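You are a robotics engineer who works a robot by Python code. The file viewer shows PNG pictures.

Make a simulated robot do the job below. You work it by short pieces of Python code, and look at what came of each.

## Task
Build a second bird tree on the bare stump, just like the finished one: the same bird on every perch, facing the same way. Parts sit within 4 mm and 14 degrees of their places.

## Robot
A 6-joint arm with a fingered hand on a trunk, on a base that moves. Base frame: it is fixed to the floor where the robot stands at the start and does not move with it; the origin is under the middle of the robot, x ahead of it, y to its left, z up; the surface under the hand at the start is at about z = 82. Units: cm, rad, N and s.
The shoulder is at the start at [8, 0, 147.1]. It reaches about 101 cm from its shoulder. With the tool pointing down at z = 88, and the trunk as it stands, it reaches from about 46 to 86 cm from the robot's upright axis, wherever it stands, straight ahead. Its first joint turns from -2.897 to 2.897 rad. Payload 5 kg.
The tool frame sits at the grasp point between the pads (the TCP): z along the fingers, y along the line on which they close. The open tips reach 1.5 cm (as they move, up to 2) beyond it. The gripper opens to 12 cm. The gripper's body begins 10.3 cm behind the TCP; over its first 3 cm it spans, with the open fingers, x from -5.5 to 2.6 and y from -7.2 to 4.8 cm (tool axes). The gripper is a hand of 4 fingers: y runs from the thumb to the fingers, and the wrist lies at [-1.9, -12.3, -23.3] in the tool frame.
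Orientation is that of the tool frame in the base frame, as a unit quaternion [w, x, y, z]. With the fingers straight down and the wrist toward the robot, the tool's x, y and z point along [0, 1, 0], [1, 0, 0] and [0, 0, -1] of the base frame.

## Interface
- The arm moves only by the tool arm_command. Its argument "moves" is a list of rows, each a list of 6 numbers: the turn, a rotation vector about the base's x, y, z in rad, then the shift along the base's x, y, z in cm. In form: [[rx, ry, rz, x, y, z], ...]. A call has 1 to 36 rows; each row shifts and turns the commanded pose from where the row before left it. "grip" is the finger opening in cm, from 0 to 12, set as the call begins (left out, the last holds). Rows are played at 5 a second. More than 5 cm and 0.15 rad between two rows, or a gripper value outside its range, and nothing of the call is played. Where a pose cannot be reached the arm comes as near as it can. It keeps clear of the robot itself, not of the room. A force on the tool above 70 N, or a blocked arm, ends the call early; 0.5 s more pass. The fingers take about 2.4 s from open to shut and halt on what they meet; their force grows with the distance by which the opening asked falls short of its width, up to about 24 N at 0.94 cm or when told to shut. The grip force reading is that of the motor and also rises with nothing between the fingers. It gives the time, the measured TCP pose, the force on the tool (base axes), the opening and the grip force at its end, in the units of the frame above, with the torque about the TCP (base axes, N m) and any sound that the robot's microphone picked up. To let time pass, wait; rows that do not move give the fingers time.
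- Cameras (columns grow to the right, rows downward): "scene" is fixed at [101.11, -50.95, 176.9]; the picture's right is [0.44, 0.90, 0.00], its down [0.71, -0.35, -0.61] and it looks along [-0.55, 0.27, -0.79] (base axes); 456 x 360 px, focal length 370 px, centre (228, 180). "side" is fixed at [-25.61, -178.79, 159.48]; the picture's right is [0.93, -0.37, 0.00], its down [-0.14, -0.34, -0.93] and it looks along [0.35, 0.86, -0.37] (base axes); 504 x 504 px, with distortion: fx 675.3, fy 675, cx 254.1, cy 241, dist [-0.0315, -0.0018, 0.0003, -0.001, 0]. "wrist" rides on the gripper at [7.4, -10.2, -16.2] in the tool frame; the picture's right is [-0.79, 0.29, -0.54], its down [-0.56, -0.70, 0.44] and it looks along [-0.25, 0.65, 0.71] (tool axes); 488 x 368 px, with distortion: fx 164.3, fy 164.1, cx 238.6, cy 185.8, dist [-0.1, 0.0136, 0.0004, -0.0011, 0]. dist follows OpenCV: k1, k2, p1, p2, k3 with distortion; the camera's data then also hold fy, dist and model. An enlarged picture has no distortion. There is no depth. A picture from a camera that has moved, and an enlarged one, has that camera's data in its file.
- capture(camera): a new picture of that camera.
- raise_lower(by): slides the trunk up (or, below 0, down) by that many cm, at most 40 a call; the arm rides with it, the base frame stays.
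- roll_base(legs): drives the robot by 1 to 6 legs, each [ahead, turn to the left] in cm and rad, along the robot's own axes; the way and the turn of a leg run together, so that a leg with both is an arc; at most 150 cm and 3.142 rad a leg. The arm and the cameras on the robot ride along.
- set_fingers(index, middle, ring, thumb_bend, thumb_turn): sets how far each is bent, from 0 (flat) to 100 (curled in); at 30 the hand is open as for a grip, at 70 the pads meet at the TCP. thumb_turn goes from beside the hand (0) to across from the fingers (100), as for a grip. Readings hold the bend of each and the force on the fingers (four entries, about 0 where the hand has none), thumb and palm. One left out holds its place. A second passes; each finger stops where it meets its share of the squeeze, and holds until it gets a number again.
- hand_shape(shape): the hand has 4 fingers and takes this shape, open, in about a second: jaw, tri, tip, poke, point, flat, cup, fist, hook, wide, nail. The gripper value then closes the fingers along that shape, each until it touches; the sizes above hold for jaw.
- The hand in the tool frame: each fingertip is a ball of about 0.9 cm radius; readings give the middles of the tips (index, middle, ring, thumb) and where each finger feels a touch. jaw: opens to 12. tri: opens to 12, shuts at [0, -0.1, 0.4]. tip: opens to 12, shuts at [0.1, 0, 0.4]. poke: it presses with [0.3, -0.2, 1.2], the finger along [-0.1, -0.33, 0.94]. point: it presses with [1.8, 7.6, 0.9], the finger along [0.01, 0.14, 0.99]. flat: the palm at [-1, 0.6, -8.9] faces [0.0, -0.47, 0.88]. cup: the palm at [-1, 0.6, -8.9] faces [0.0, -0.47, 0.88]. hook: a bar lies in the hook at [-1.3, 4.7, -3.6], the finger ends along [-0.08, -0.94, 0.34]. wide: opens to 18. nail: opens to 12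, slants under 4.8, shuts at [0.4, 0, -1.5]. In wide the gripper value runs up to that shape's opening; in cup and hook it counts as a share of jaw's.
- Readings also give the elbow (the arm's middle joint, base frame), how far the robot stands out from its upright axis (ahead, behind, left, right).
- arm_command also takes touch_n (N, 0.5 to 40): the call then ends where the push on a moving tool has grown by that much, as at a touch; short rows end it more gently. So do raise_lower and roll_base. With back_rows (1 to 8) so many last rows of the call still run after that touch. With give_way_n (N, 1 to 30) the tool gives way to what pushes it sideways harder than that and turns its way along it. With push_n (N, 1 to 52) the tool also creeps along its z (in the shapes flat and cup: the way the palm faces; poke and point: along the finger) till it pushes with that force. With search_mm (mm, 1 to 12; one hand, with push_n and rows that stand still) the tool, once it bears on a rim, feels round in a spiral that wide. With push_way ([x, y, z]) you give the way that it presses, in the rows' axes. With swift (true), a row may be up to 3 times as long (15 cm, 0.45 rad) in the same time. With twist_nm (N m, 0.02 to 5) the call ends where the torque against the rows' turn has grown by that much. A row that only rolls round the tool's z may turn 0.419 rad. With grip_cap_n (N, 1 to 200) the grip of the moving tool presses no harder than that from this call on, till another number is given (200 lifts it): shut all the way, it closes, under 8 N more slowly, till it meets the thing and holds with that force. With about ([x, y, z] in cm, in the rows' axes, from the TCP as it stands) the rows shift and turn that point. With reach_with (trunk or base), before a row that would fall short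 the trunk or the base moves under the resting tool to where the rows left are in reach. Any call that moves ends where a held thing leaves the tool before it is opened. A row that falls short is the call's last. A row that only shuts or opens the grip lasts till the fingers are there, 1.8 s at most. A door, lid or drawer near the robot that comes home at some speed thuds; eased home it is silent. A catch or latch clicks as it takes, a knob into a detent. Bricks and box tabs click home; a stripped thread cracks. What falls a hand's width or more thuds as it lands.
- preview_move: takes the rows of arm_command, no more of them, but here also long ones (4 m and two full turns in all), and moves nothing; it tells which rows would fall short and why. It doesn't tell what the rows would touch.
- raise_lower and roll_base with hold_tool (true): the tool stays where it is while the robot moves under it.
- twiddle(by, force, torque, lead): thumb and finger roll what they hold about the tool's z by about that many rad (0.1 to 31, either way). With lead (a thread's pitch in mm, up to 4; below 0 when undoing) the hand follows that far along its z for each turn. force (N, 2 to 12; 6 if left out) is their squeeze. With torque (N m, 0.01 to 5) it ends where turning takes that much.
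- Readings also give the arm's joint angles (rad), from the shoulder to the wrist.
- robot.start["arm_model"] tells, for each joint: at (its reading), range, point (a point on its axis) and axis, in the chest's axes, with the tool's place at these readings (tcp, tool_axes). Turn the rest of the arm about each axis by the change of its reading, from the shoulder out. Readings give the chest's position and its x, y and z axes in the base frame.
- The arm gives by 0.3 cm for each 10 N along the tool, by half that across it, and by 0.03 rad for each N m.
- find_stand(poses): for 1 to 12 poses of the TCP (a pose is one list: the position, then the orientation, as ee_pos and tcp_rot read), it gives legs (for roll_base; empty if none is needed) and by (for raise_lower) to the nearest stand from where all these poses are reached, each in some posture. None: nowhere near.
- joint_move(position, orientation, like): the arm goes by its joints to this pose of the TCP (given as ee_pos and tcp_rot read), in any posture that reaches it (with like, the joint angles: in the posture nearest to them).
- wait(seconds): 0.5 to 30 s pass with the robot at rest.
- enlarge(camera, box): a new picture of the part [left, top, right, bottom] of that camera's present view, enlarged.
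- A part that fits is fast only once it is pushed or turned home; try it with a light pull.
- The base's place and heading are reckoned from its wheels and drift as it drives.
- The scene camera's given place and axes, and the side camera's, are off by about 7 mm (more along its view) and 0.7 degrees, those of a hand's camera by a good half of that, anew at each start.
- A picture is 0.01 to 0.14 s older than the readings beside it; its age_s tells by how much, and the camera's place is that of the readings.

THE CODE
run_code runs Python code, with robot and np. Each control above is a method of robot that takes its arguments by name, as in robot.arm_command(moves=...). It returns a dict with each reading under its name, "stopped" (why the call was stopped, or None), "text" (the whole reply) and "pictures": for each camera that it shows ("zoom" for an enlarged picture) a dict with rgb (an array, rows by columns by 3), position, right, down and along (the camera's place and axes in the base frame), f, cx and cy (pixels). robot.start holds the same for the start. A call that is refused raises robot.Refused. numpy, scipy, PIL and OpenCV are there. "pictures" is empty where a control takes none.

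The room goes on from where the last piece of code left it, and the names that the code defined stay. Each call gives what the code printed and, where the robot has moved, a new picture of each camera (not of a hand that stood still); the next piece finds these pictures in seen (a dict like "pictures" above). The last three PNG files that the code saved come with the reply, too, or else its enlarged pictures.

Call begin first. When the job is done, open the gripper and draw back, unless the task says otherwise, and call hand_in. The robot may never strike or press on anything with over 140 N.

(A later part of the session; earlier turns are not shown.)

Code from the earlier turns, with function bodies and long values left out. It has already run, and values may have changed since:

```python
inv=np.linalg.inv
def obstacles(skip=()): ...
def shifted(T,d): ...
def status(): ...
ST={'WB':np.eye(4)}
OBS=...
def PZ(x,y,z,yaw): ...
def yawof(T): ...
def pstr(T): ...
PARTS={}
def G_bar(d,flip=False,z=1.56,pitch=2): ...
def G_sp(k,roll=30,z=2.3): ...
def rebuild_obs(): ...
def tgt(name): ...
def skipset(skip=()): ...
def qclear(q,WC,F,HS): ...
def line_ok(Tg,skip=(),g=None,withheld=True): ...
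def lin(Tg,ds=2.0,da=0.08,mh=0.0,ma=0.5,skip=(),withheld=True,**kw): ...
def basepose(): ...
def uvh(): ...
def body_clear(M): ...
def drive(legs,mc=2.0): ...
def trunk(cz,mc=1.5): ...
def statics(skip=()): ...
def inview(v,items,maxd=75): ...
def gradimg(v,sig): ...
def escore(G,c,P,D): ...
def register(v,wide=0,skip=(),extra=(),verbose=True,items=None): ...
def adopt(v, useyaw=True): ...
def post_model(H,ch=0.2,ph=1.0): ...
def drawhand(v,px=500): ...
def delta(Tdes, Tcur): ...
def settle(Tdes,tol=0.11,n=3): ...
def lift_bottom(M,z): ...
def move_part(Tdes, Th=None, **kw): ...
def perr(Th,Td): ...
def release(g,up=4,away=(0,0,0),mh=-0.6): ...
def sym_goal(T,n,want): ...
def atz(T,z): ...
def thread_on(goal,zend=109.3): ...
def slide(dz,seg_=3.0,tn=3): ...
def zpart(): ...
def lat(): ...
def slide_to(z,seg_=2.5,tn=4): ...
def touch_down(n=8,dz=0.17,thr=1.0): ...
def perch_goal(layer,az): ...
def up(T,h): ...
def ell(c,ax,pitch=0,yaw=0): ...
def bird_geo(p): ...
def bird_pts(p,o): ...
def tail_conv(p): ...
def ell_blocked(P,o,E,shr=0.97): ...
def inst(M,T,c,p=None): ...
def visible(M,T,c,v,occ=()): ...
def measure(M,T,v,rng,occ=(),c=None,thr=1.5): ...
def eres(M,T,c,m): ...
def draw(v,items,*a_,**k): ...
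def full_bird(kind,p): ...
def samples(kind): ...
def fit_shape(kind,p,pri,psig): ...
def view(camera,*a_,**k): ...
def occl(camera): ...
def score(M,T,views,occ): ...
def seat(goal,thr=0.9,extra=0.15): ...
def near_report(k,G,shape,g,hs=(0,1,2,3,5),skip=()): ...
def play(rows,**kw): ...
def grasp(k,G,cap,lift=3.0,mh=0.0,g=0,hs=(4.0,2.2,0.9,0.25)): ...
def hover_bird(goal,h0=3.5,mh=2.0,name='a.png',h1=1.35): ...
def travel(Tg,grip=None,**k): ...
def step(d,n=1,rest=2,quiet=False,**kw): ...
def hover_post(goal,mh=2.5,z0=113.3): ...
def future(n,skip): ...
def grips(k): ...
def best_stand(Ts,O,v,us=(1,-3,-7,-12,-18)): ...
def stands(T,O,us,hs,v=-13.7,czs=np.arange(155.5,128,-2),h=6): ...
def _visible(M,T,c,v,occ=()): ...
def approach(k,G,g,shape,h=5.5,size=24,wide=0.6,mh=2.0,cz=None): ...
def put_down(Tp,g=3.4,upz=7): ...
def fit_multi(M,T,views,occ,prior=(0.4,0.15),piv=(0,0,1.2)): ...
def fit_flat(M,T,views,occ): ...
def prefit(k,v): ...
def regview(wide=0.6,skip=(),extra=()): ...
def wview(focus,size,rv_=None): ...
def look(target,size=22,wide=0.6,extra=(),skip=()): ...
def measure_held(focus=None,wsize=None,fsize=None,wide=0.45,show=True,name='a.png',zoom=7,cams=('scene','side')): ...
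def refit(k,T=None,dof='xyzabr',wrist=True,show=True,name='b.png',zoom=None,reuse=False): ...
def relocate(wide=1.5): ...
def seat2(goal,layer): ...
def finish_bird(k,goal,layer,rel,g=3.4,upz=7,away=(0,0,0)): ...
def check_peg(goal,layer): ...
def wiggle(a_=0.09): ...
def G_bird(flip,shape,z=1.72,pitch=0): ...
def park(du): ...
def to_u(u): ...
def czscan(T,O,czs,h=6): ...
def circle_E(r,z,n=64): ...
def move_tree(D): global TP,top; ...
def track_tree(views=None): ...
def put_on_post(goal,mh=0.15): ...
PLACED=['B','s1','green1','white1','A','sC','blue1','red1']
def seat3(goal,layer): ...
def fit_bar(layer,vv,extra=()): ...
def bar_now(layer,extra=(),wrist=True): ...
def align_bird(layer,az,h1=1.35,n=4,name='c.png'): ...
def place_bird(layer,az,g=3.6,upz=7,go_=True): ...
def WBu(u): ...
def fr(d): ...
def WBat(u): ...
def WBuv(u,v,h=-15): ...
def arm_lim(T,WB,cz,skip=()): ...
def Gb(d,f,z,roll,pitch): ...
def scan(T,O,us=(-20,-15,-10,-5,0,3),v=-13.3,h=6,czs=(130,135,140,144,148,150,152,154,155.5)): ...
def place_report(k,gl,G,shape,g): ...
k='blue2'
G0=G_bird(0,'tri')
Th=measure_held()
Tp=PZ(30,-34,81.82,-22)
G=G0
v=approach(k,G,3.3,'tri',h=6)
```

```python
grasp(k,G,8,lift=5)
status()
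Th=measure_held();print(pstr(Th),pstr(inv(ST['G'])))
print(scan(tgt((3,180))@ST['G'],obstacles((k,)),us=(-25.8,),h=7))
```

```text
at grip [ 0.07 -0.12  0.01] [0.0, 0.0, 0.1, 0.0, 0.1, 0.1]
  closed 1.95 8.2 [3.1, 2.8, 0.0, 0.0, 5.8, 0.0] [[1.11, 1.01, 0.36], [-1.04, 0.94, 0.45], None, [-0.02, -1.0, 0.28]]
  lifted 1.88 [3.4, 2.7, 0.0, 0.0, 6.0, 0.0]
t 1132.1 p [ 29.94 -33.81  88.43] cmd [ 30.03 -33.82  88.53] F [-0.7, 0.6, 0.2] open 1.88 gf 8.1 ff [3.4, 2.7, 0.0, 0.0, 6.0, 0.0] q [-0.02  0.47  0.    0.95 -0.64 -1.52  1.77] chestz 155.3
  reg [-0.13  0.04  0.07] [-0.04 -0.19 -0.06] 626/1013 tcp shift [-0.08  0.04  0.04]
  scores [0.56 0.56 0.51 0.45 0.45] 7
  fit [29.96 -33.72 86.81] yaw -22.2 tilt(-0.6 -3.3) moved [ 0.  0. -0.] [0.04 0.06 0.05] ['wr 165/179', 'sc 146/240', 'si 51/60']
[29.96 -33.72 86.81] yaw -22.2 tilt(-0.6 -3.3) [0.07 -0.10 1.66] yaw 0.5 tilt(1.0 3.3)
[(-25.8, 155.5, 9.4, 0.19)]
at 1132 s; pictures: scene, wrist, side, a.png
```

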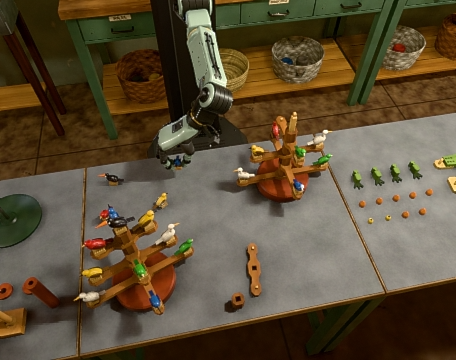

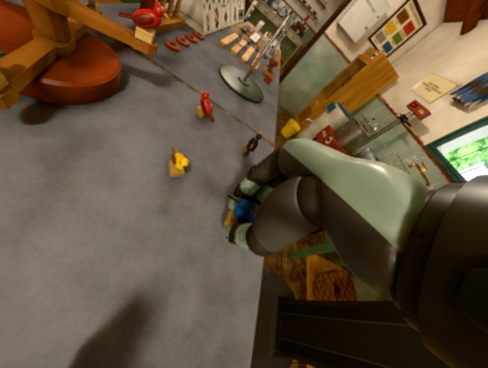

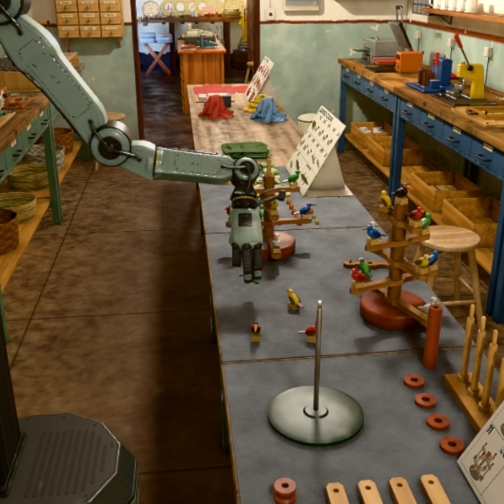

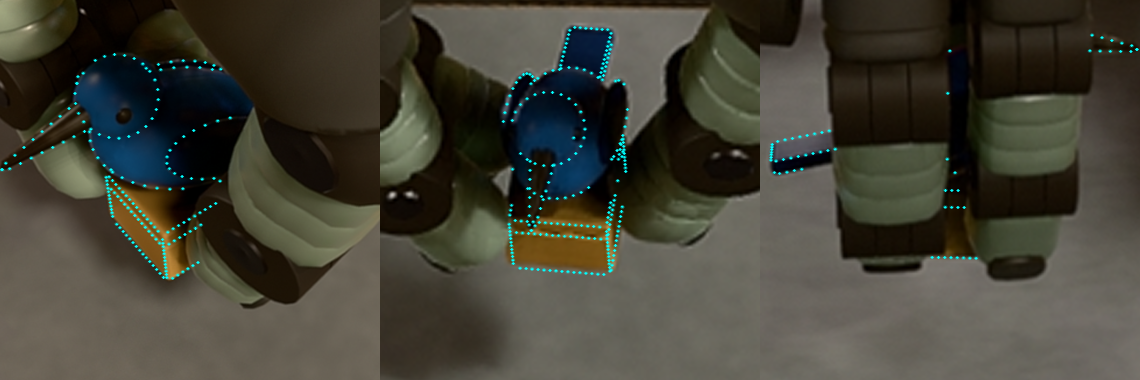

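```python
place_bird(3,180,g=3.6,upz=7,go_=True);status()
```

```text
tree moved [ 0. -0.] -0.03
  plan ends: arm 10.2 11.8 hand 5.0 1.6 self 12.9 14.5
  path nodes 3 rows 27 min clear [10.77  1.65]
  reg [0.11 0.06 0.1 ] [ 0.03  0.1  -0.03] 1818/2540 tcp shift [0.09 0.06 0.09]
  scores [0.52 0.44 0.4  0.34 0.34] 8
  fit [38.87 -4.03 105.20] yaw 167.9 tilt(2.4 -1.3) moved [ 0.  0. -0.] [-0.02 -0.01 -0.05] ['wr 153/168', 'sc 75/145', 'si 125/198']
  fit [45.99 -5.73 100.37] yaw 167.5 tilt(0.4 0.7) moved [-0.03 -0.02 -0.04] [-0.1   0.03  0.05] ['wr 227/256', 'sc 197/240', 'si 197/314']
  part-goal [0.   0.1  3.39] rot [1.99 1.92 0.33]
  seat clearance [ 9.6   0.6  13.99  0.25]
  reg [-0.05 -0.07  0.1 ] [ 0.07  0.07 -0.03] 1812/2512 tcp shift [-0.06 -0.06  0.1 ]
  scores [0.51 0.5  0.49 0.43 0.41] 7
  fit [38.93 -4.20 103.20] yaw 166.3 tilt(0.3 0.2) moved [-0. -0. -0.] [-0.04 -0.08 -0.16] ['wr 146/168', 'sc 86/159', 'si 115/210']
  fit [45.99 -5.73 100.38] yaw 167.6 tilt(0.4 0.5) moved [-0.03 -0.02 -0.03] [ 0.12 -0.01  0.01] ['wr 173/206', 'sc 188/233', 'si 199/314']
  part-goal [ 0.06 -0.06  1.39] rot [ 0.33 -0.18 -1.24]
  z 102.83 F [0.1, -0.3, 0.2] ff [3.1, 3.9, 0.0, 7.0]
  z 102.52 F [0.06, -0.47, -0.03] ff [3.2, 3.9, 0.0, 6.9]
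  z 102.18 F [0.02, -0.35, 0.05] ff [2.9, 4.0, 0.0, 7.1]
  reg [-0.07 -0.14 -0.03] [ 0.08  0.16 -0.07] 1762/2430 tcp shift [-0.1  -0.13 -0.05]
  scores [0.49 0.49 0.45 0.43 0.38] 7
  fit [38.81 -4.20 102.19] yaw 166.5 tilt(-0.0 0.7) moved [ 0.  0. -0.] [-0.04 -0.01  0.  ] ['wr 147/178', 'sc 90/162', 'si 115/206']
  fit [45.99 -5.73 100.37] yaw 167.2 tilt(0.1 0.6) moved [-0.02 -0.02 -0.04] [-0.09 -0.34 -0.32] ['wr 149/181', 'sc 165/221', 'si 183/288']
  peg moved [ 0.01  0.04 -0.05] bird on peg frame [0.04 0.12 0.42] [-0.08 -0.13 -0.74]
  z 101.85 F [-0.02, 0.64, 0.27] ff [3.1, 3.8, 0.0, 7.0]
  released: opening 3.39 ff [0.0, 0.1, 0.0, 0.1, 0.0, 0.0]
  reg [0.09 0.   0.  ] [-0.03  0.14 -0.01] 1943/3100 tcp shift [ 0.05 -0.01 -0.02]
  fit [46.00 -5.73 100.38] yaw 167.2 tilt(0.2 0.7) moved [-0.02 -0.03 -0.03] [-0.13 -0.27 -0.31] ['wr 203/231', 'sc 175/223', 'si 168/285']
  fit [38.82 -4.21 101.80] yaw 165.2 tilt(0.3 1.4) moved [-0.06 -0.1   0.02] [-0.71  0.06 -2.03] ['wr 199/252', 'sc 184/251', 'si 159/282']
  part-goal [-0.06 -0.1   0.02] rot [-0.71  0.06 -2.03]
t 1153.9 p [ 38.91  -3.98 110.6 ] cmd [ 38.98  -4.05 110.63] F [0.7, 0.5, 0.2] open 3.39 gf 0.1 ff [0.0, 0.1, 0.0, 0.0, 0.1, 0.0] q [-0.12  0.6   0.    1.38  0.69 -1.83 -1.27] chestz 155.3
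at 1154 s; pictures: scene, wrist, side, c.png, a.png, b.png
```

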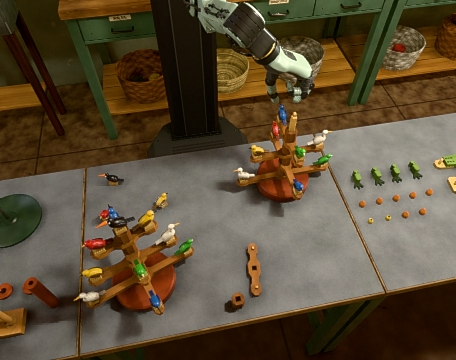

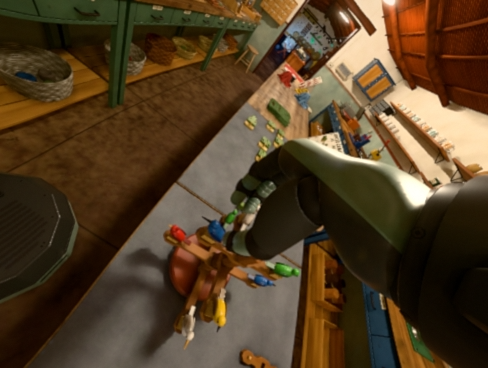

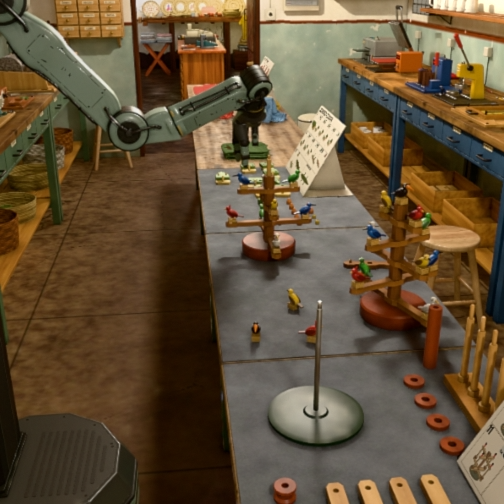

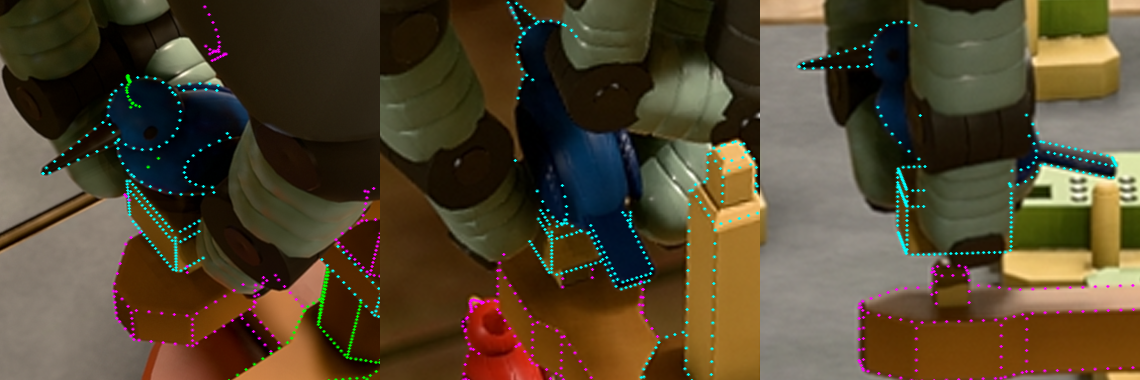

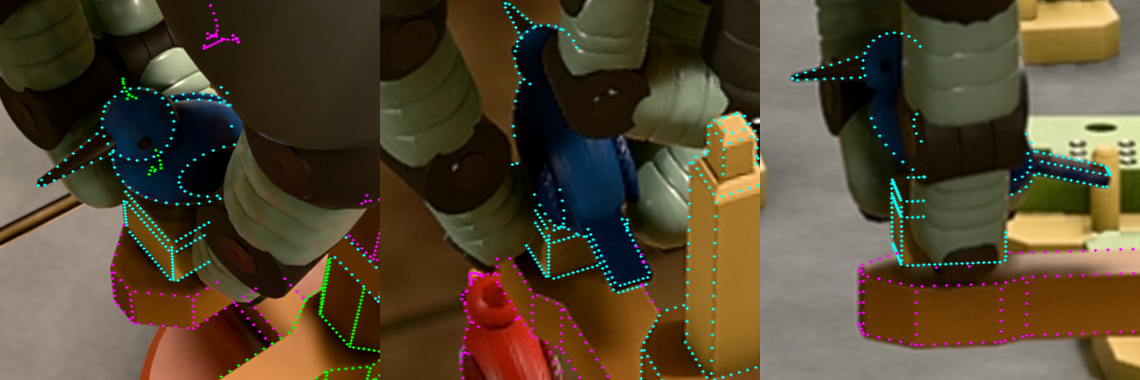

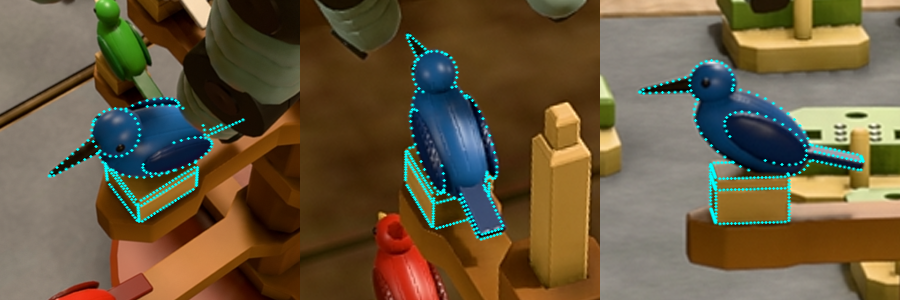

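```python
k='D';O=obstacles((k,))
for d in (0,0.5,-0.5,3.0,-3.0):
  for f in (0,1):
    G=G_bar(d,f,z=1.72,pitch=0);gl=sym_goal(tgt('B4'),2,-14) if False else None
    for a in (0,180):
        gl=tgt('B4')@PZ(0,0,0,a)
        if abs(yawof(gl@G)-75.7)<5: break
    g=4.2 if abs(d)<1 else 3.2
    print(d,f,pstr(PARTS[k]@G),fr(near_report(k,G,'tri',g)),scan(PARTS[k]@G,O,us=(-5,0,3)))
    print('    place',place_report(k,gl,G,'tri',g),scan(gl@G,O,us=(-20,-15,-10,-5),h=8))
```

```text
0 0 [68.03 -27.53 83.52] yaw -23.4 tilt(0.0 0.0) {'D': 0.5} [None, (0, 140, 3.7, 0.17), (3, 144, 3.8, 0.18)]
    place {'post': 1.38, 'D': 0.5, 'sM': 1.28} [(-20, 155.5, 11.5, 0.37), (-15, 155.5, 11.5, 0.3), (-10, 155.5, 11.5, 0.24), (-5, 155.5, 11.5, 0.19)]
0 1 [68.03 -27.53 83.52] yaw 156.6 tilt(0.0 0.0) {'D': 0.5} [(-5, 130, 2.6, 0.33), (0, 140, 2.9, 0.38), (3, 148, 3.1, 0.34)]
    place {'post': 1.38, 'D': 0.5, 'sM': 1.28} [(-20, 155.5, 11.5, 0.37), (-15, 155.5, 11.5, 0.3), (-10, 155.5, 11.5, 0.24), (-5, 155.5, 11.5, 0.19)]
0.5 0 [67.57 -27.34 83.52] yaw -23.4 tilt(0.0 0.0) {'D': 0.49} [(-5, 130, 2.5, 0.11), (0, 140, 3.2, 0.15), (3, 144, 3.5, 0.16)]
    place {'post': 1.42, 'D': 0.49, 'sM': 1.2} [(-20, 155.5, 11.5, 0.36), (-15, 155.5, 11.5, 0.3), (-10, 155.5, 11.5, 0.24), (-5, 155.5, 11.5, 0.19)]
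0.5 1 [68.49 -27.73 83.52] yaw 156.6 tilt(0.0 0.0) {'D': 0.49} [(-5, 130, 2.7, 0.35), (0, 140, 3.1, 0.39), (3, 144, 3.2, 0.41)]
    place {'post': 1.42, 'D': 0.49, 'sM': 1.2} [(-20, 155.5, 11.5, 0.36), (-15, 155.5, 11.5, 0.3), (-10, 155.5, 11.5, 0.24), (-5, 155.5, 11.5, 0.19)]
-0.5 0 [68.49 -27.73 83.52] yaw -23.4 tilt(0.0 0.0) {'D': 0.49} [None, (0, 135, 2.0, 0.07), (3, 144, 4.3, 0.19)]
    place {'post': 1.23, 'D': 0.49, 'sM': 1.21} [(-20, 155.5, 11.4, 0.37), (-15, 155.5, 11.4, 0.3), (-10, 155.5, 11.4, 0.24), (-5, 155.5, 11.4, 0.19)]
-0.5 1 [67.57 -27.34 83.52] yaw 156.6 tilt(0.0 0.0) {'D': 0.49} [(-5, 130, 2.5, 0.31), (0, 144, 2.8, 0.33), (3, 144, 2.9, 0.38)]
    place {'post': 1.23, 'D': 0.49, 'sM': 1.21} [(-20, 155.5, 11.4, 0.37), (-15, 155.5, 11.4, 0.3), (-10, 155.5, 11.4, 0.24), (-5, 155.5, 11.4, 0.19)]
3.0 0 [65.28 -26.34 83.52] yaw -23.4 tilt(0.0 0.0) {'D': 0.15} [(-5, 135, 1.8, 0.12), (0, 144, 2.7, 0.18), (3, 150, 4.3, 0.26)]
    place {'D': 0.15, 'sM': 1.24} [(-20, 155.5, 12.1, 0.36), (-15, 155.5, 12.1, 0.3), (-10, 155.5, 12.1, 0.24), (-5, 155.5, 12.1, 0.19)]
3.0 1 [70.79 -28.73 83.52] yaw 156.6 tilt(0.0 0.0) {'D': 0.15} [None, (0, 135, 2.9, 0.36), (3, 140, 3.1, 0.38)]
    place {'D': 0.15, 'sM': 1.24} [(-20, 155.5, 12.1, 0.36), (-15, 155.5, 12.1, 0.3), (-10, 155.5, 12.1, 0.24), (-5, 155.5, 12.1, 0.19)]
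-3.0 0 [70.79 -28.73 83.52] yaw -23.4 tilt(0.0 0.0) {'D': 0.14} [None, (0, 130, 1.6, 0.05), (3, 140, 4.8, 0.17)]
    place {'post': -1.27, 'D': 0.14, 'sM': 1.25} [(-20, 155.5, 11.4, 0.37), (-15, 155.5, 11.4, 0.3), (-10, 155.5, 11.4, 0.24), (-5, 155.5, 11.4, 0.19)]
-3.0 1 [65.28 -26.34 83.52] yaw 156.6 tilt(0.0 0.0) {'D': 0.14} [(-5, 135, 1.6, 0.33), (0, 140, 1.7, 0.31), (3, 144, 1.6, 0.33)]
    place {'post': -1.27, 'D': 0.14, 'sM': 1.25} [(-20, 155.5, 11.4, 0.37), (-15, 155.5, 11.4, 0.3), (-10, 155.5, 11.4, 0.24), (-5, 155.5, 11.4, 0.19)]
at 1154 s; pictures: none, as the robot has not moved
```

```python
to_u(3.0)
for f in (1,0):
    G=G_bar(0,f,z=1.72,pitch=0);czscan(PARTS[k]@G,O,[142,144,146,148,150])
    print(arm_lim(PARTS[k]@G,WBuv(*uvh()),146,(k,)))
print(list(OBS.keys()))
for n in OBS: 
    if n not in PARTS: print(n,OBS[n].shape,OBS[n][:,:3].min(0),OBS[n][:,:3].max(0),OBS[n][:,3].max())
```

```text
plan ends: arm 15.1 28.0 hand 3.0 23.1 self 14.5 11.3
  path nodes 2 rows 17 min clear [16.3   3.13]
  drove: clear 14.6 stopped None uvh [  3.21 -13.08 -14.79]
  reg [ 0.19 -0.37  0.03] [ 0.03  0.07 -0.27] 2343/3903 tcp shift [ 0.13 -0.4   0.02]
  uvh [  3.45 -13.15 -15.07]
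[(142, (2.7, 0.34, 0.85, 12.2)), (144, (3.0, 0.38, 0.75, 12.2)), (146, (3.2, 0.43, 0.64, 12.2)), (148, (3.1, 0.43, 0.47, 12.3)), (150, None)]
(np.float64(3.1891509489268275), np.int64(36), 41, array([ 64.07, -40.95, 105.63,   4.2 ]), array([ 57.55, -44.62, 102.24,   0.82]))
[(142, (3.0, 0.12, 0.73, 12.5)), (144, (3.6, 0.17, 0.61, 12.6)), (146, (4.7, 0.22, 0.44, 12.7)), (148, None), (150, None)]
(np.float64(4.661019609399585), np.int64(27), 41, array([ 57.16, -15.52, 111.37,   4.7 ]), array([ 54.36,  -7.6 , 105.84,   0.7 ]))
['post', 'stump', 'tree', 'chart', 'rod', 'B', 'A', 'E', 'C', 'D', 's1', 'sM', 'sN', 'sF', 'sC', 'red2', 'white1', 'black', 'red1', 'blue1', 'blue2', 'green1', 'yellow1', 'white2', 'green2', 'yellow2']
post (51, 4) [46.02 -5.71 85.45] [ 46.02  -5.71 110.85] 0.72
stump (75, 4) [ 40.02 -11.69  83.75] [52.01  0.28 83.75] 1.75
tree (578, 4) [ 45.5  -70.52  78.  ] [ 72.4  -40.14 114.95] 9.0
chart (28, 4) [88. 35. 90.] [105.  85. 104.] 14.0
rod (50, 4) [ 25. -89.  82.] [ 57. -79. 112.] 4.0
at 1162 s; pictures: scene, wrist, side, 5066_zoom.png, 5067_zoom.png, 5068_zoom.png
```

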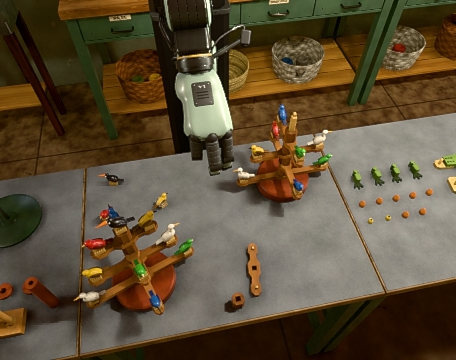

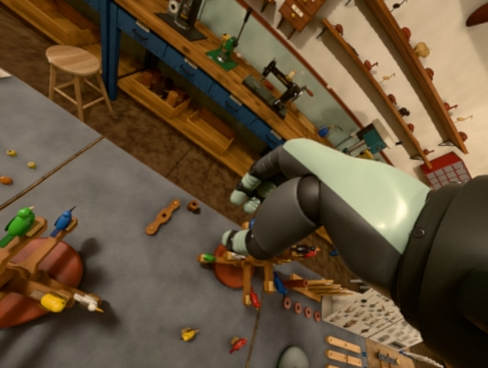

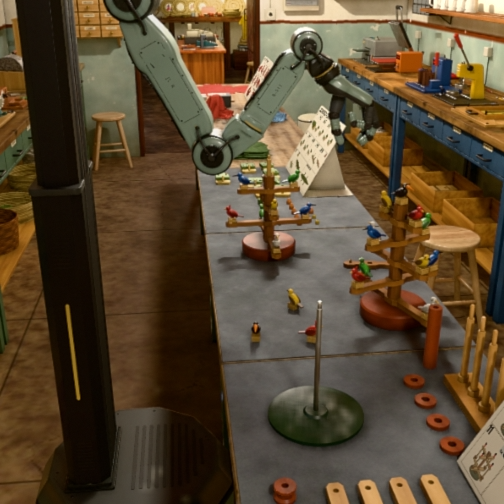

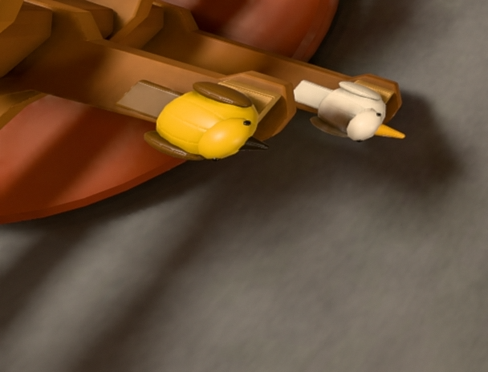

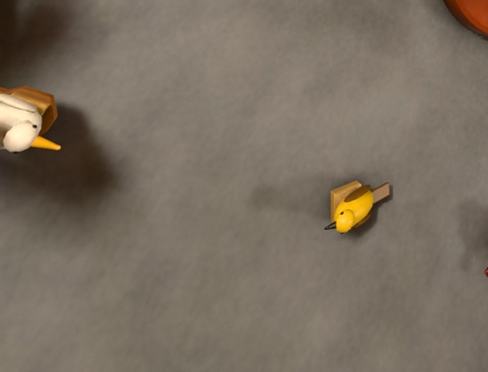

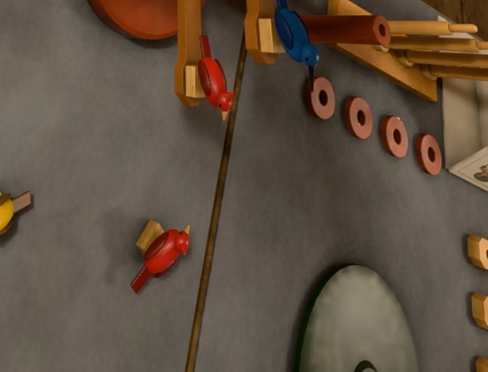

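```python
G=G_bar(0,0,z=1.72,pitch=0)
v=approach(k,G,4.3,'tri',h=6,cz=145)
prefit(k,v);status()
```

```text
plan ends: arm 18.5 10.1 hand 14.6 11.3 self 11.4 15.6
  path nodes 2 rows 27 min clear [10.11 11.17]
  reg [ 0.04 -0.07 -0.08] [ 0.02 -0.05  0.02] 791/1073 tcp shift [ 0.05 -0.07 -0.09]
  true-cmd [-0.01 -0.19 -0.06] [-0.03  0.03 -0.05]
  descent clearance (arm, hand, self, joint) [ 4.15  5.   15.73  0.22] to part 0.58
  fit [68.03 -27.53 81.80] yaw -23.4 tilt(0.0 0.0) moved [ 0. -0.  0.] [0.   0.   0.03] ['wr 212/239', 'sc 188/228', 'si 191/338']
  wrist score 0.70
t 1172.8 p [ 67.98 -27.8   89.58] cmd [ 68.05 -27.68  89.54] F [-0.4, -1.4, 0.2] open 4.07 gf 0.1 ff [0.1, 0.0, 0.0, 0.0, 0.0, 0.0] q [-0.26  0.72  0.    0.85 -0.61 -1.81  1.91] chestz 145.0
at 1173 s; pictures: scene, wrist, side, b.png
```

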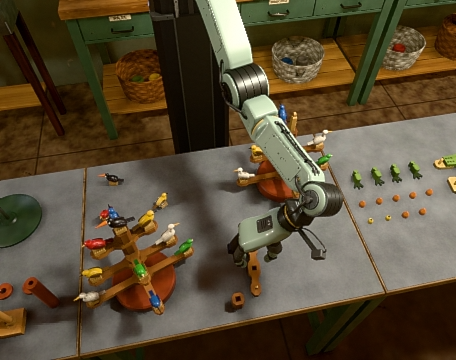

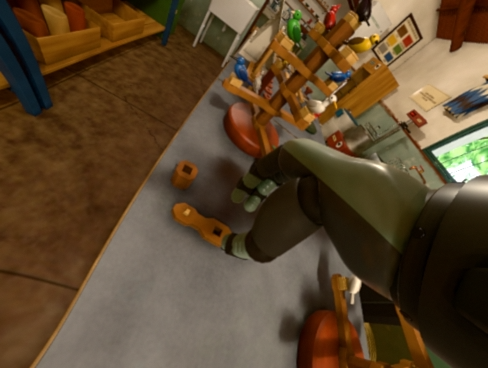

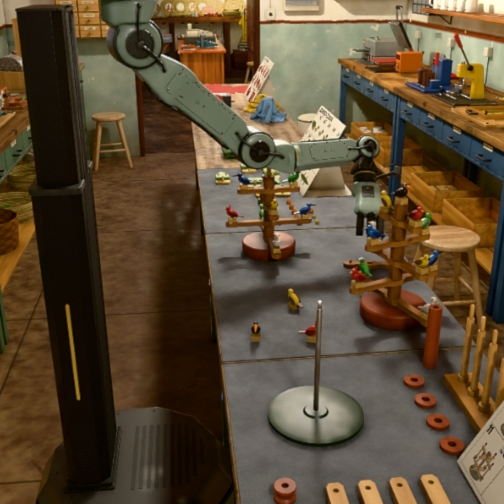

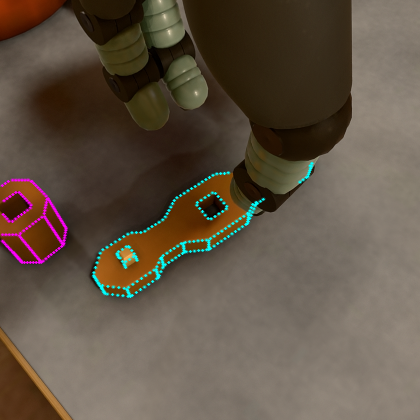

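```python
grasp(k,G,14,lift=3)
trunk(155.5);status()
Th=measure_held();print(pstr(Th),pstr(inv(ST['G'])))
```

```text
at grip [-0.12  0.06  0.04] [0.2, 1.2, 0.0, 0.0, 0.0, 0.0]
  raised [0.02 0.02 0.04] [0.0, 0.0, 0.0, 0.1, 0.1, 0.1]
  closed 2.72 13.5 [6.3, 7.4, 0.1, 0.0, 13.4, 0.0] [[1.12, 1.66, 0.54], [-1.05, 1.57, 0.45], None, [-0.05, -1.59, 0.29]]
  lifted 2.72 [6.1, 7.4, 0.0, 0.0, 13.5, 0.0]
t 1184.1 p [ 67.92 -27.55  97.2 ] cmd [ 67.92 -27.55  97.2 ] F [0.2, 0.5, 0.4] open 2.55 gf 14.1 ff [6.0, 7.0, 0.0, 0.0, 12.8, 0.1] q [-0.27  0.72  0.    0.76 -0.59 -1.74  1.96] chestz 155.3
  reg [-0.03 -0.08 -0.09] [-0.04 -0.11  0.12] 1213/1881 tcp shift [ 0.01 -0.11 -0.11]
  fit [67.93 -27.49 95.32] yaw -23.3 tilt(0.8 -1.0) moved [0.03 0.18 0.01] [1.07 0.9  0.04] ['wr 170/183', 'sc 166/206', 'si 138/282']
[67.93 -27.49 95.32] yaw -23.3 tilt(0.8 -1.0) [-0.08 -0.16 1.77] yaw 0.3 tilt(1.3 0.7)
at 1184 s; pictures: scene, wrist, side, a.png
```

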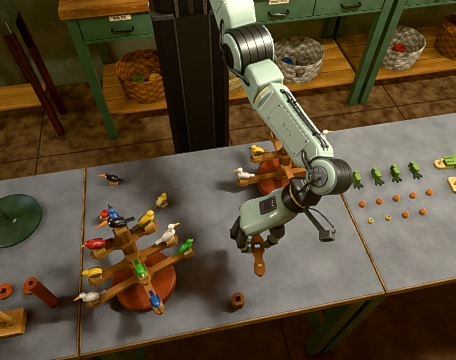

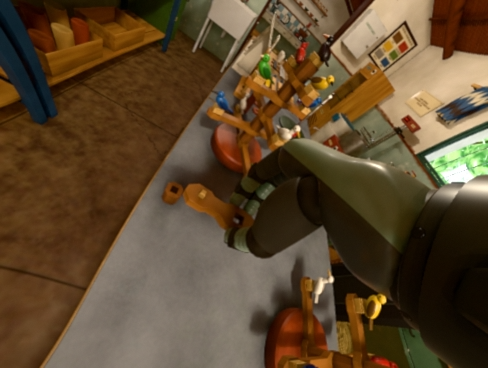

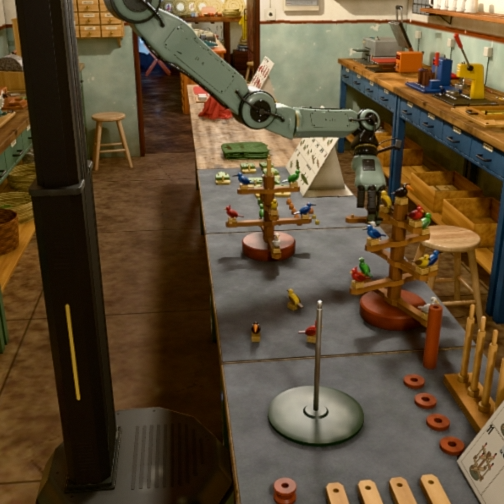

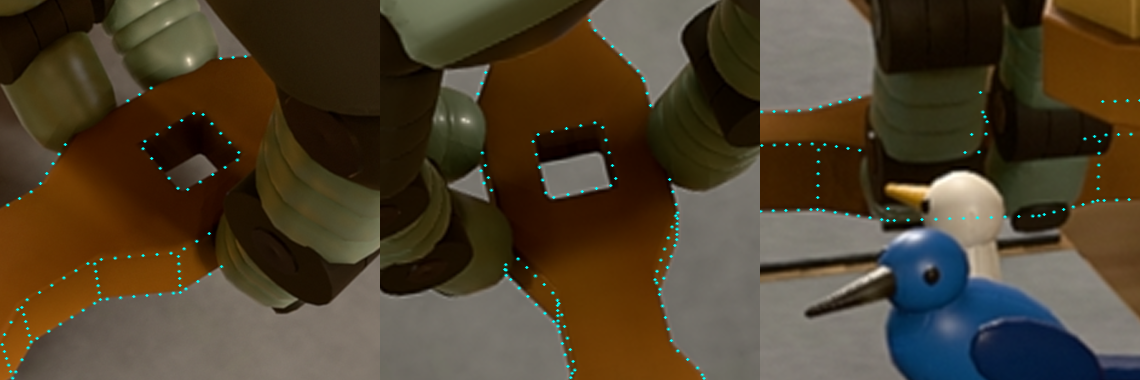

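```python
to_u(-17)
track_tree()
goal=sym_goal(tgt('B4'),2,-14);goal=shifted(goal,[0,0,-0.11]);print(pstr(goal),pstr(goal@ST['G']))
Th=hover_post(goal);status()
```

```text
plan ends: arm 9.7 18.6 hand 10.5 11.0 self 15.8 11.3
  path nodes 2 rows 28 min clear [10.12  9.25]
  drove: clear 11.9 stopped None uvh [-17.51 -13.77 -14.72]
  reg [-0.2   0.1   0.06] [ 0.03 -0.08 -0.15] 2554/5021 tcp shift [-0.2   0.09  0.07]
  uvh [-17.72 -13.58 -14.87]
  tree moved [-0. -0.] -0.03
[46.02 -5.71 105.42] yaw 75.7 tilt(0.0 0.0) [46.16 -5.70 107.20] yaw 76.0 tilt(1.0 1.0)
  plan ends: arm 28.1 18.5 hand 17.9 1.6 self 11.3 11.2
  path nodes 2 rows 13 min clear [18.45  1.58]
  reg [ 0.06 -0.12 -0.02] [ 0.04 -0.03  0.11] 1972/3556 tcp shift [ 0.09 -0.09 -0.02]
  fit [46.53 -5.58 113.20] yaw 75.6 tilt(-0.8 -2.1) moved [0.12 0.17 0.13] [ 1.93 -0.84 -0.23] ['wr 174/185', 'sc 169/216', 'si 159/249']
  part-goal [0.51 0.12 7.78] rot [ 2.09 -0.83 -0.09]
  slide clearance [11.28  0.4   9.97  0.37]
  reg [0.   0.09 0.1 ] [0.02 0.05 0.16] 2080/3542 tcp shift [0.02 0.12 0.09]
  fit [45.91 -5.66 111.90] yaw 75.6 tilt(0.0 -0.2) moved [-0.05 -0.12 -0.13] [-0.04 -0.12  0.11] ['wr 177/188', 'sc 162/212', 'si 112/251']
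  part-goal [-0.1   0.05  6.48] rot [ 0.2   0.04 -0.1 ]
  reg [-0.05 -0.05 -0.02] [ 0.11  0.05 -0.03] 2082/3585 tcp shift [-0.07 -0.02 -0.05]
  fit [46.06 -5.72 111.78] yaw 76.0 tilt(0.3 0.3) moved [0.11 0.13 0.05] [-0.07 -0.01  0.11] ['wr 169/186', 'sc 160/207', 'si 98/247']
  part-goal [ 0.04 -0.01  6.36] rot [-0.32  0.35  0.37]
t 1200.1 p [ 46.12  -5.8  113.55] cmd [ 45.99  -5.86 113.53] F [0.1, -0.3, -0.7] open 2.64 gf 14.0 ff [6.3, 7.2, 0.0, 0.0, 13.5, 0.1] q [-0.39  0.36  0.    1.89 -0.24 -1.64  0.27] chestz 155.2
at 1200 s; pictures: scene, wrist, side, a.png
```

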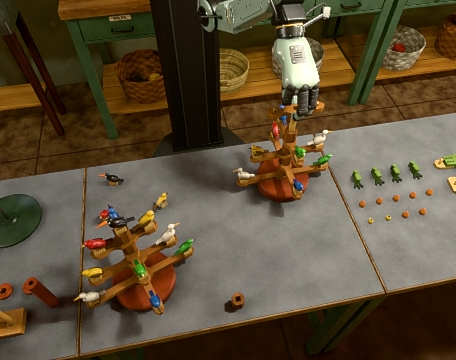

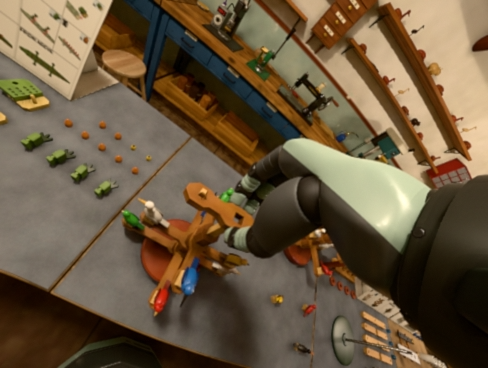

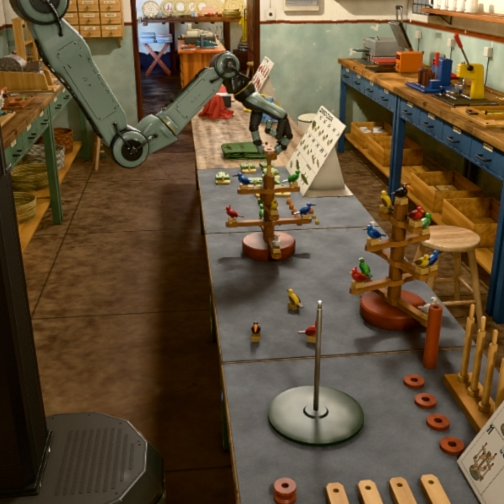

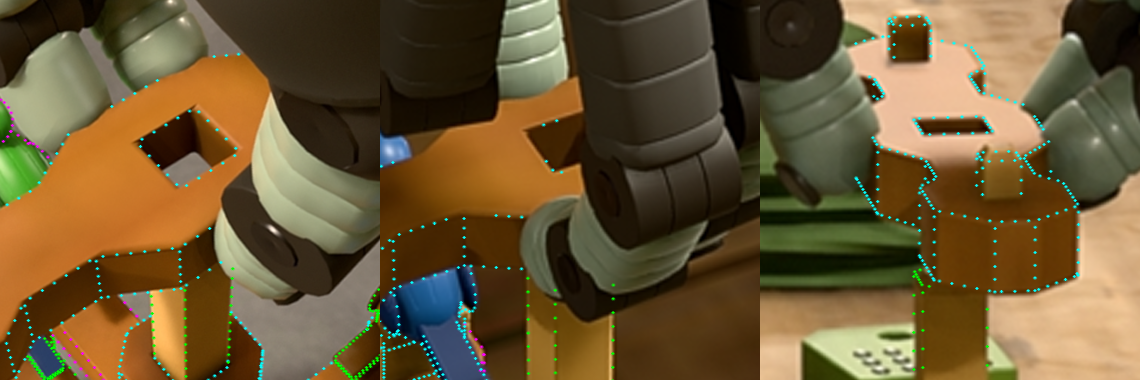

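```python
ok=put_on_post(goal);print(ok);status()
```

```text
z 110.61 F [-0.21, 0.08, -0.43] ff [6.9, 6.5, 0.0, 13.3]
  z 110.37 F [0.37, -0.1, -0.22] ff [6.8, 6.6, 0.0, 13.2]
  z 110.11 F [0.45, -0.08, -0.19] ff [6.5, 7.0, 0.0, 13.1]
  z 109.93 F [-0.04, 0.07, -0.41] ff [6.5, 6.9, 0.0, 13.3]
  z 109.51 F [-0.35, 0.04, -0.41] ff [6.2, 6.9, 0.0, 13.4]
  z 109.39 F [-0.09, 0.02, -0.61] ff [6.2, 6.9, 0.0, 13.2]
  z 106.85 F [0.33, -0.42, -0.76] ff [5.8, 7.6, 0.1, 13.7]
  z 105.86 F [0.09, -0.22, -0.17] ff [5.7, 7.7, 0.0, 13.7]
  z 105.79 F [-0.36, -0.12, -0.26] ff [6.0, 7.4, 0.0, 13.5]
  z 105.57 F [0.09, -0.47, -0.19] ff [6.1, 7.4, 0.0, 13.5]
  z 105.32 F [-0.18, -0.22, -0.06] ff [6.2, 7.3, 0.0, 13.6]
  z 105.29 F [0.38, 0.47, 2.17] ff [6.5, 7.6, 0.1, 13.6]
  reg [-0.05  0.06  0.01] [0.06 0.07 0.03] 1970/3178 tcp shift [-0.07  0.08 -0.01]
  fit [46.02 -5.71 105.40] yaw 75.3 tilt(-0.1 -0.3) moved [ 0.01 -0.   -0.02] [ 0.32 -0.09 -0.38] ['wr 151/173', 'sc 155/205', 'si 141/224']
  part-goal [ 0.01 -0.   -0.02] rot [ 0.32 -0.09 -0.38]
True
t 1213.3 p [ 45.96  -5.81 107.01] cmd [ 46.04  -5.82 106.96] F [1.2, 0.0, 2.2] open 2.68 gf 14.2 ff [6.5, 7.6, 0.1, 0.0, 13.6, 0.1] q [-0.39  0.28  0.    1.8  -0.24 -1.47  0.32] chestz 155.2
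at 1213 s; pictures: scene, wrist, side, c.png
```

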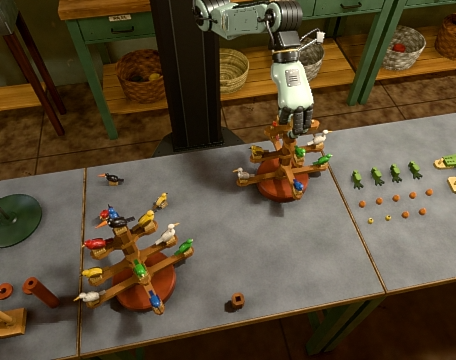

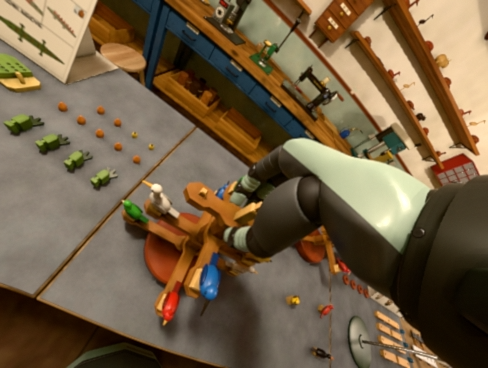

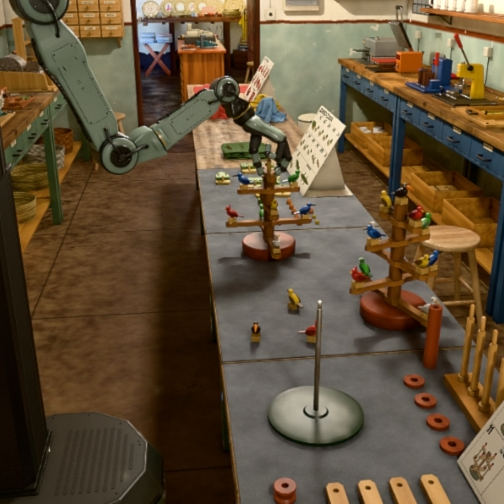

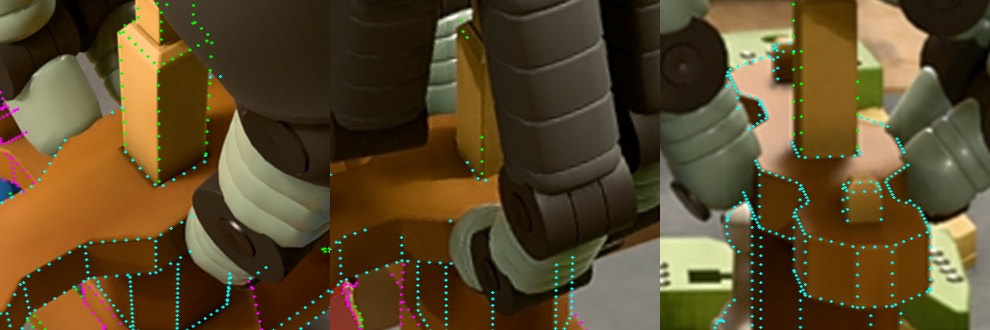

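```python
step([0,0,0.1],1,0)
release(4.4,8.5)
refit(k);perr(PARTS[k],goal);PLACED.append(k);track_tree();status()
for k_,key in (('yellow2',(4,90)),('red2',(4,-90))):
  O=obstacles((k_,))
  for f in (0,1):
    for sh in ('tri','jaw'):
        G_=G_bird(f,sh);print(k_,f,sh,pstr(PARTS[k_]@G_),fr(near_report(k_,G_,sh,3.3)),scan(PARTS[k_]@G_,O,us=(-20,-17.7,-10,-5,0)))
        print('     place',place_report(k_,tgt(key),G_,sh,3.6),scan(tgt(key)@G_,O,us=(-24,-17.7,-10,-5),h=7))
```

```text
z 105.43 F [0.5, 1.1, 1.3] ff [6.3, 7.4, 0.0, 13.5]
  released: opening 4.43 ff [0.0, 0.1, 0.0, 0.0, 0.0, 0.0]
  reg [-0.13  0.    0.02] [ 0.1  -0.04  0.07] 2144/3951 tcp shift [-0.11  0.04  0.01]
  fit [46.02 -5.71 105.39] yaw 75.6 tilt(-0.1 -0.1) moved [-0.   -0.01 -0.01] [-0.19 -0.04  0.35] ['wr 218/268', 'sc 285/328', 'si 165/265']
  part-goal [ 0.   -0.01 -0.03] rot [ 0.13 -0.13 -0.04]
  tree moved [-0. -0.] -0.03
t 1218.0 p [ 46.13  -5.81 115.51] cmd [ 46.05  -5.81 115.54] F [-0.4, 0.0, 0.0] open 4.43 gf 0.1 ff [0.0, 0.0, 0.0, 0.1, 0.0, 0.1] q [-0.39  0.38  0.    1.93 -0.24 -1.69  0.27] chestz 155.2
yellow2 0 tri [37.52 -42.43 83.54] yaw 107.2 tilt(0.0 0.0) {'yellow2': 0.46} [(-20, 155.5, 10.2, 0.44), (-17.7, 155.5, 10.2, 0.66), (-10, 155.5, 10.2, 0.7), (-5, 155.5, 10.2, 0.63), (0, 155.5, 10.2, 0.57)]
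     place {'post': 0.23, 'D': 1.17, 'yellow2': 0.61} [(-24, 155.5, 12.9, 0.43), (-17.7, 155.5, 12.9, 0.33), (-10, 155.5, 12.9, 0.23), (-5, 155.5, 12.9, 0.17)]
yellow2 0 jaw [37.48 -42.31 83.54] yaw 107.2 tilt(0.0 0.0) {'yellow2': 0.47} [(-20, 155.5, 10.2, 0.46), (-17.7, 155.5, 10.2, 0.67), (-10, 155.5, 10.2, 0.69), (-5, 155.5, 10.2, 0.63), (0, 155.5, 10.2, 0.57)]
     place {'D': 1.08, 'yellow2': 0.62} [(-24, 155.5, 13.0, 0.43), (-17.7, 155.5, 13.0, 0.33), (-10, 155.5, 13.0, 0.23), (-5, 155.5, 13.0, 0.17)]
yellow2 1 tri [37.52 -42.43 83.54] yaw -72.8 tilt(0.0 0.0) {'yellow2': 0.05} [None, None, (-10, 152, 6.5, 0.07), (-5, 155.5, 6.5, 0.08), None]
     place {'D': 1.18, 'yellow2': 0.05} [None, None, None, None]
yellow2 1 jaw [37.56 -42.56 83.54] yaw -72.8 tilt(0.0 0.0) {'yellow2': 0.46} [None, None, (-10, 152, 6.4, 0.07), (-5, 155.5, 6.4, 0.08), None]
     place {'D': 1.17, 'yellow2': 0.61} [None, None, None, None]
red2 0 tri [34.99 -58.79 83.54] yaw -42.1 tilt(0.0 0.0) {'tree': -2.14, 'red2': 0.46} [(-20, 135, 4.7, 0.27), (-17.7, 140, 4.7, 0.32), (-10, 152, 4.7, 0.41), (-5, 155.5, 4.7, 0.5), (0, 155.5, 4.7, 0.46)]
     place {'post': 0.23, 'D': 1.2, 'red2': 0.61} [None, None, None, None]
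red2 0 jaw [35.09 -58.88 83.54] yaw -42.1 tilt(0.0 0.0) {'tree': -2.23, 'red2': 0.47} [(-20, 135, 4.6, 0.27), (-17.7, 140, 4.6, 0.33), (-10, 152, 4.6, 0.38), (-5, 155.5, 4.6, 0.51), (0, 155.5, 4.6, 0.47)]
     place {'D': 1.09, 'red2': 0.62} [None, None, None, None]
red2 1 tri [34.99 -58.79 83.54] yaw 137.9 tilt(0.0 0.0) {'red2': 0.31} [None, None, (-10, 140, 10.1, 0.2), (-5, 148, 10.1, 0.28), (0, 152, 10.1, 0.28)]
     place {'D': 1.2, 'red2': 0.31} [(-24, 155.5, 14.1, 0.41), (-17.7, 155.5, 14.1, 0.32), (-10, 155.5, 14.1, 0.23), (-5, 155.5, 14.1, 0.19)]
red2 1 jaw [34.90 -58.70 83.54] yaw 137.9 tilt(0.0 0.0) {'red2': 0.46} [None, None, (-10, 140, 10.1, 0.2), (-5, 148, 10.1, 0.28), (0, 152, 10.1, 0.28)]
     place {'D': 1.18, 'red2': 0.61} [(-24, 155.5, 14.0, 0.41), (-17.7, 155.5, 14.0, 0.32), (-10, 155.5, 14.0, 0.23), (-5, 155.5, 14.0, 0.18)]
at 1218 s; pictures: scene, wrist, side, b.png
```

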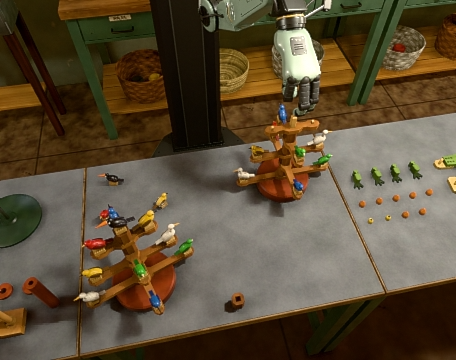

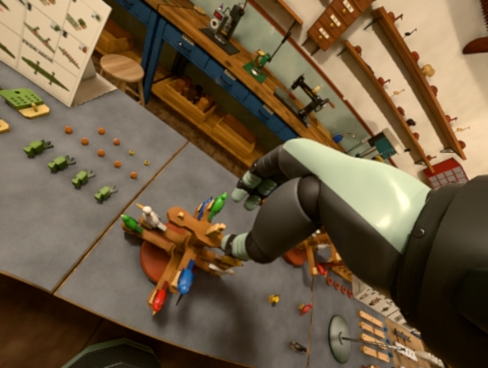

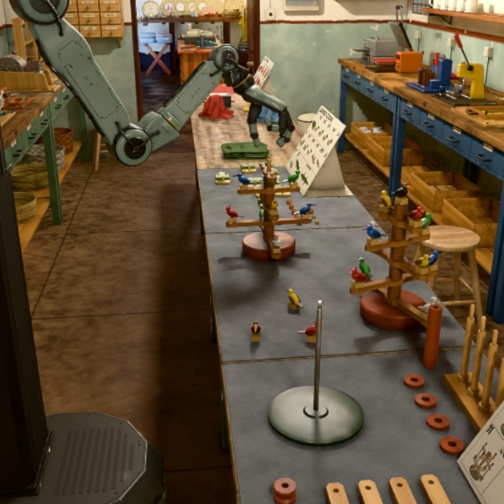

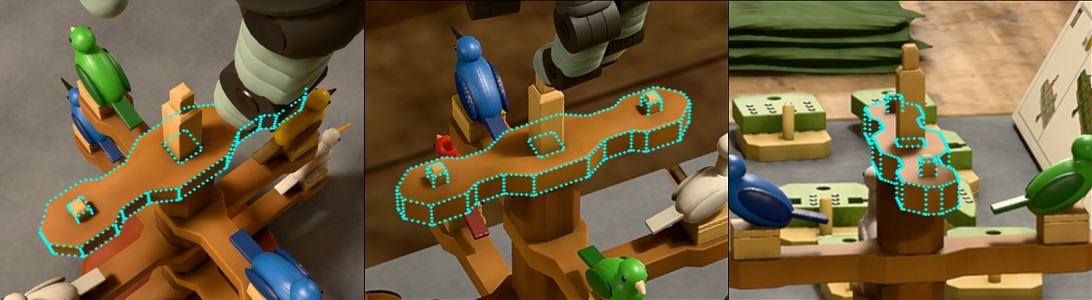

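```python
sv={n:PARTS[n].copy() for n in ('sF','yellow2','red2','black')}
def restore():
    for n in sv: PARTS[n]=sv[n].copy()
    rebuild_obs()
S4=shifted(tgt('S4'),[0,0,-0.13])
PARTS['sF']=S4;rebuild_obs()
print('birds after S4',place_report('yellow2',tgt((4,90)),G_bird(0,'jaw'),'jaw',3.6),place_report('red2',tgt((4,-90)),G_bird(1,'jaw'),'jaw',3.6))
restore();PARTS['yellow2']=tgt((4,90));PARTS['red2']=tgt((4,-90));rebuild_obs()
for a in (0,90,180):
    gl=S4@PZ(0,0,0,a);G_=G_sp(0,0,2.5);print('S4 after birds',pstr(gl@G_),place_report('sF',gl,G_,'tri',4.8),place_report('sF',gl,G_,'jaw',4.8))
PARTS['sF']=S4;rebuild_obs()
for f in (0,1):
  for sh in ('jaw','tri'): print('black',f,sh,pstr(tgt('top')@G_bird(f,sh)),place_report('black',tgt('top'),G_bird(f,sh),sh,3.6))
restore()
for kk in range(4):
    G_=G_sp(kk,0,2.5);print(kk,pstr(PARTS['sF']@G_),fr(near_report('sF',G_,'tri',4.5)),scan(PARTS['sF']@G_,obstacles(('sF',)),us=(-5,0,3)))
G_=G_bird(1,'jaw');print(pstr(PARTS['black']@G_),fr(near_report('black',G_,'jaw',3.4)),scan(PARTS['black']@G_,obstacles(('black',)),us=(-25,-20,-15,-10,-5)))
```

```text
birds after S4 {'D': 1.08, 'sF': 0.88, 'yellow2': 0.62} {'D': 1.18, 'red2': 0.61}
S4 after birds [46.02 -5.71 109.78] yaw 75.7 tilt(0.0 0.0) {'sF': 0.89, 'red2': 1.25} {'sF': 0.89, 'red2': 1.32}
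S4 after birds [46.02 -5.71 109.78] yaw 165.7 tilt(0.0 0.0) {'D': 1.31, 'sF': 0.89, 'red2': -0.84, 'yellow2': -0.58} {'D': 1.28, 'sF': 0.89, 'red2': -0.84, 'yellow2': -0.68}
S4 after birds [46.02 -5.71 109.78] yaw -104.3 tilt(0.0 0.0) {'sF': 0.89} {'sF': 0.89, 'yellow2': 1.32}
black 0 jaw [45.98 -5.83 112.27] yaw -104.3 tilt(0.0 0.0) {'post': 1.22, 'sF': 1.07, 'black': 0.62}
black 0 tri [46.02 -5.71 112.27] yaw -104.3 tilt(0.0 0.0) {'post': 1.21, 'sF': 1.09, 'black': 0.61}
black 1 jaw [46.05 -5.58 112.27] yaw 75.7 tilt(0.0 0.0) {'post': 1.22, 'sF': 1.07, 'black': 0.61}
black 1 tri [46.02 -5.71 112.27] yaw 75.7 tilt(0.0 0.0) {'post': 1.21, 'sF': 1.09, 'black': -0.87}
0 [74.15 -35.56 84.78] yaw 75.1 tilt(0.0 0.0) {'sF': 0.75} [(-5, 144, 5.1, 0.34), (0, 152, 5.0, 0.32), (3, 155.5, 5.0, 0.39)]
1 [74.15 -35.56 84.78] yaw 165.1 tilt(0.0 0.0) {'sF': 0.75} [None, None, None]
2 [74.15 -35.56 84.78] yaw -104.9 tilt(0.0 0.0) {'sF': 0.75} [None, None, None]
3 [74.15 -35.56 84.78] yaw -14.9 tilt(0.0 0.0) {'sF': 0.75} [None, (0, 130, 3.0, 0.25), (3, 135, 2.7, 0.23)]
[23.27 -53.41 83.54] yaw 66.8 tilt(0.0 0.0) {'black': 0.51} [(-25, 155.5, 10.2, 0.81), (-20, 155.5, 10.2, 0.97), (-15, 155.5, 10.2, 0.91), (-10, 155.5, 10.2, 0.85), (-5, 155.5, 10.2, 0.79)]
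at 1218 s; pictures: none, as the robot has not moved
```

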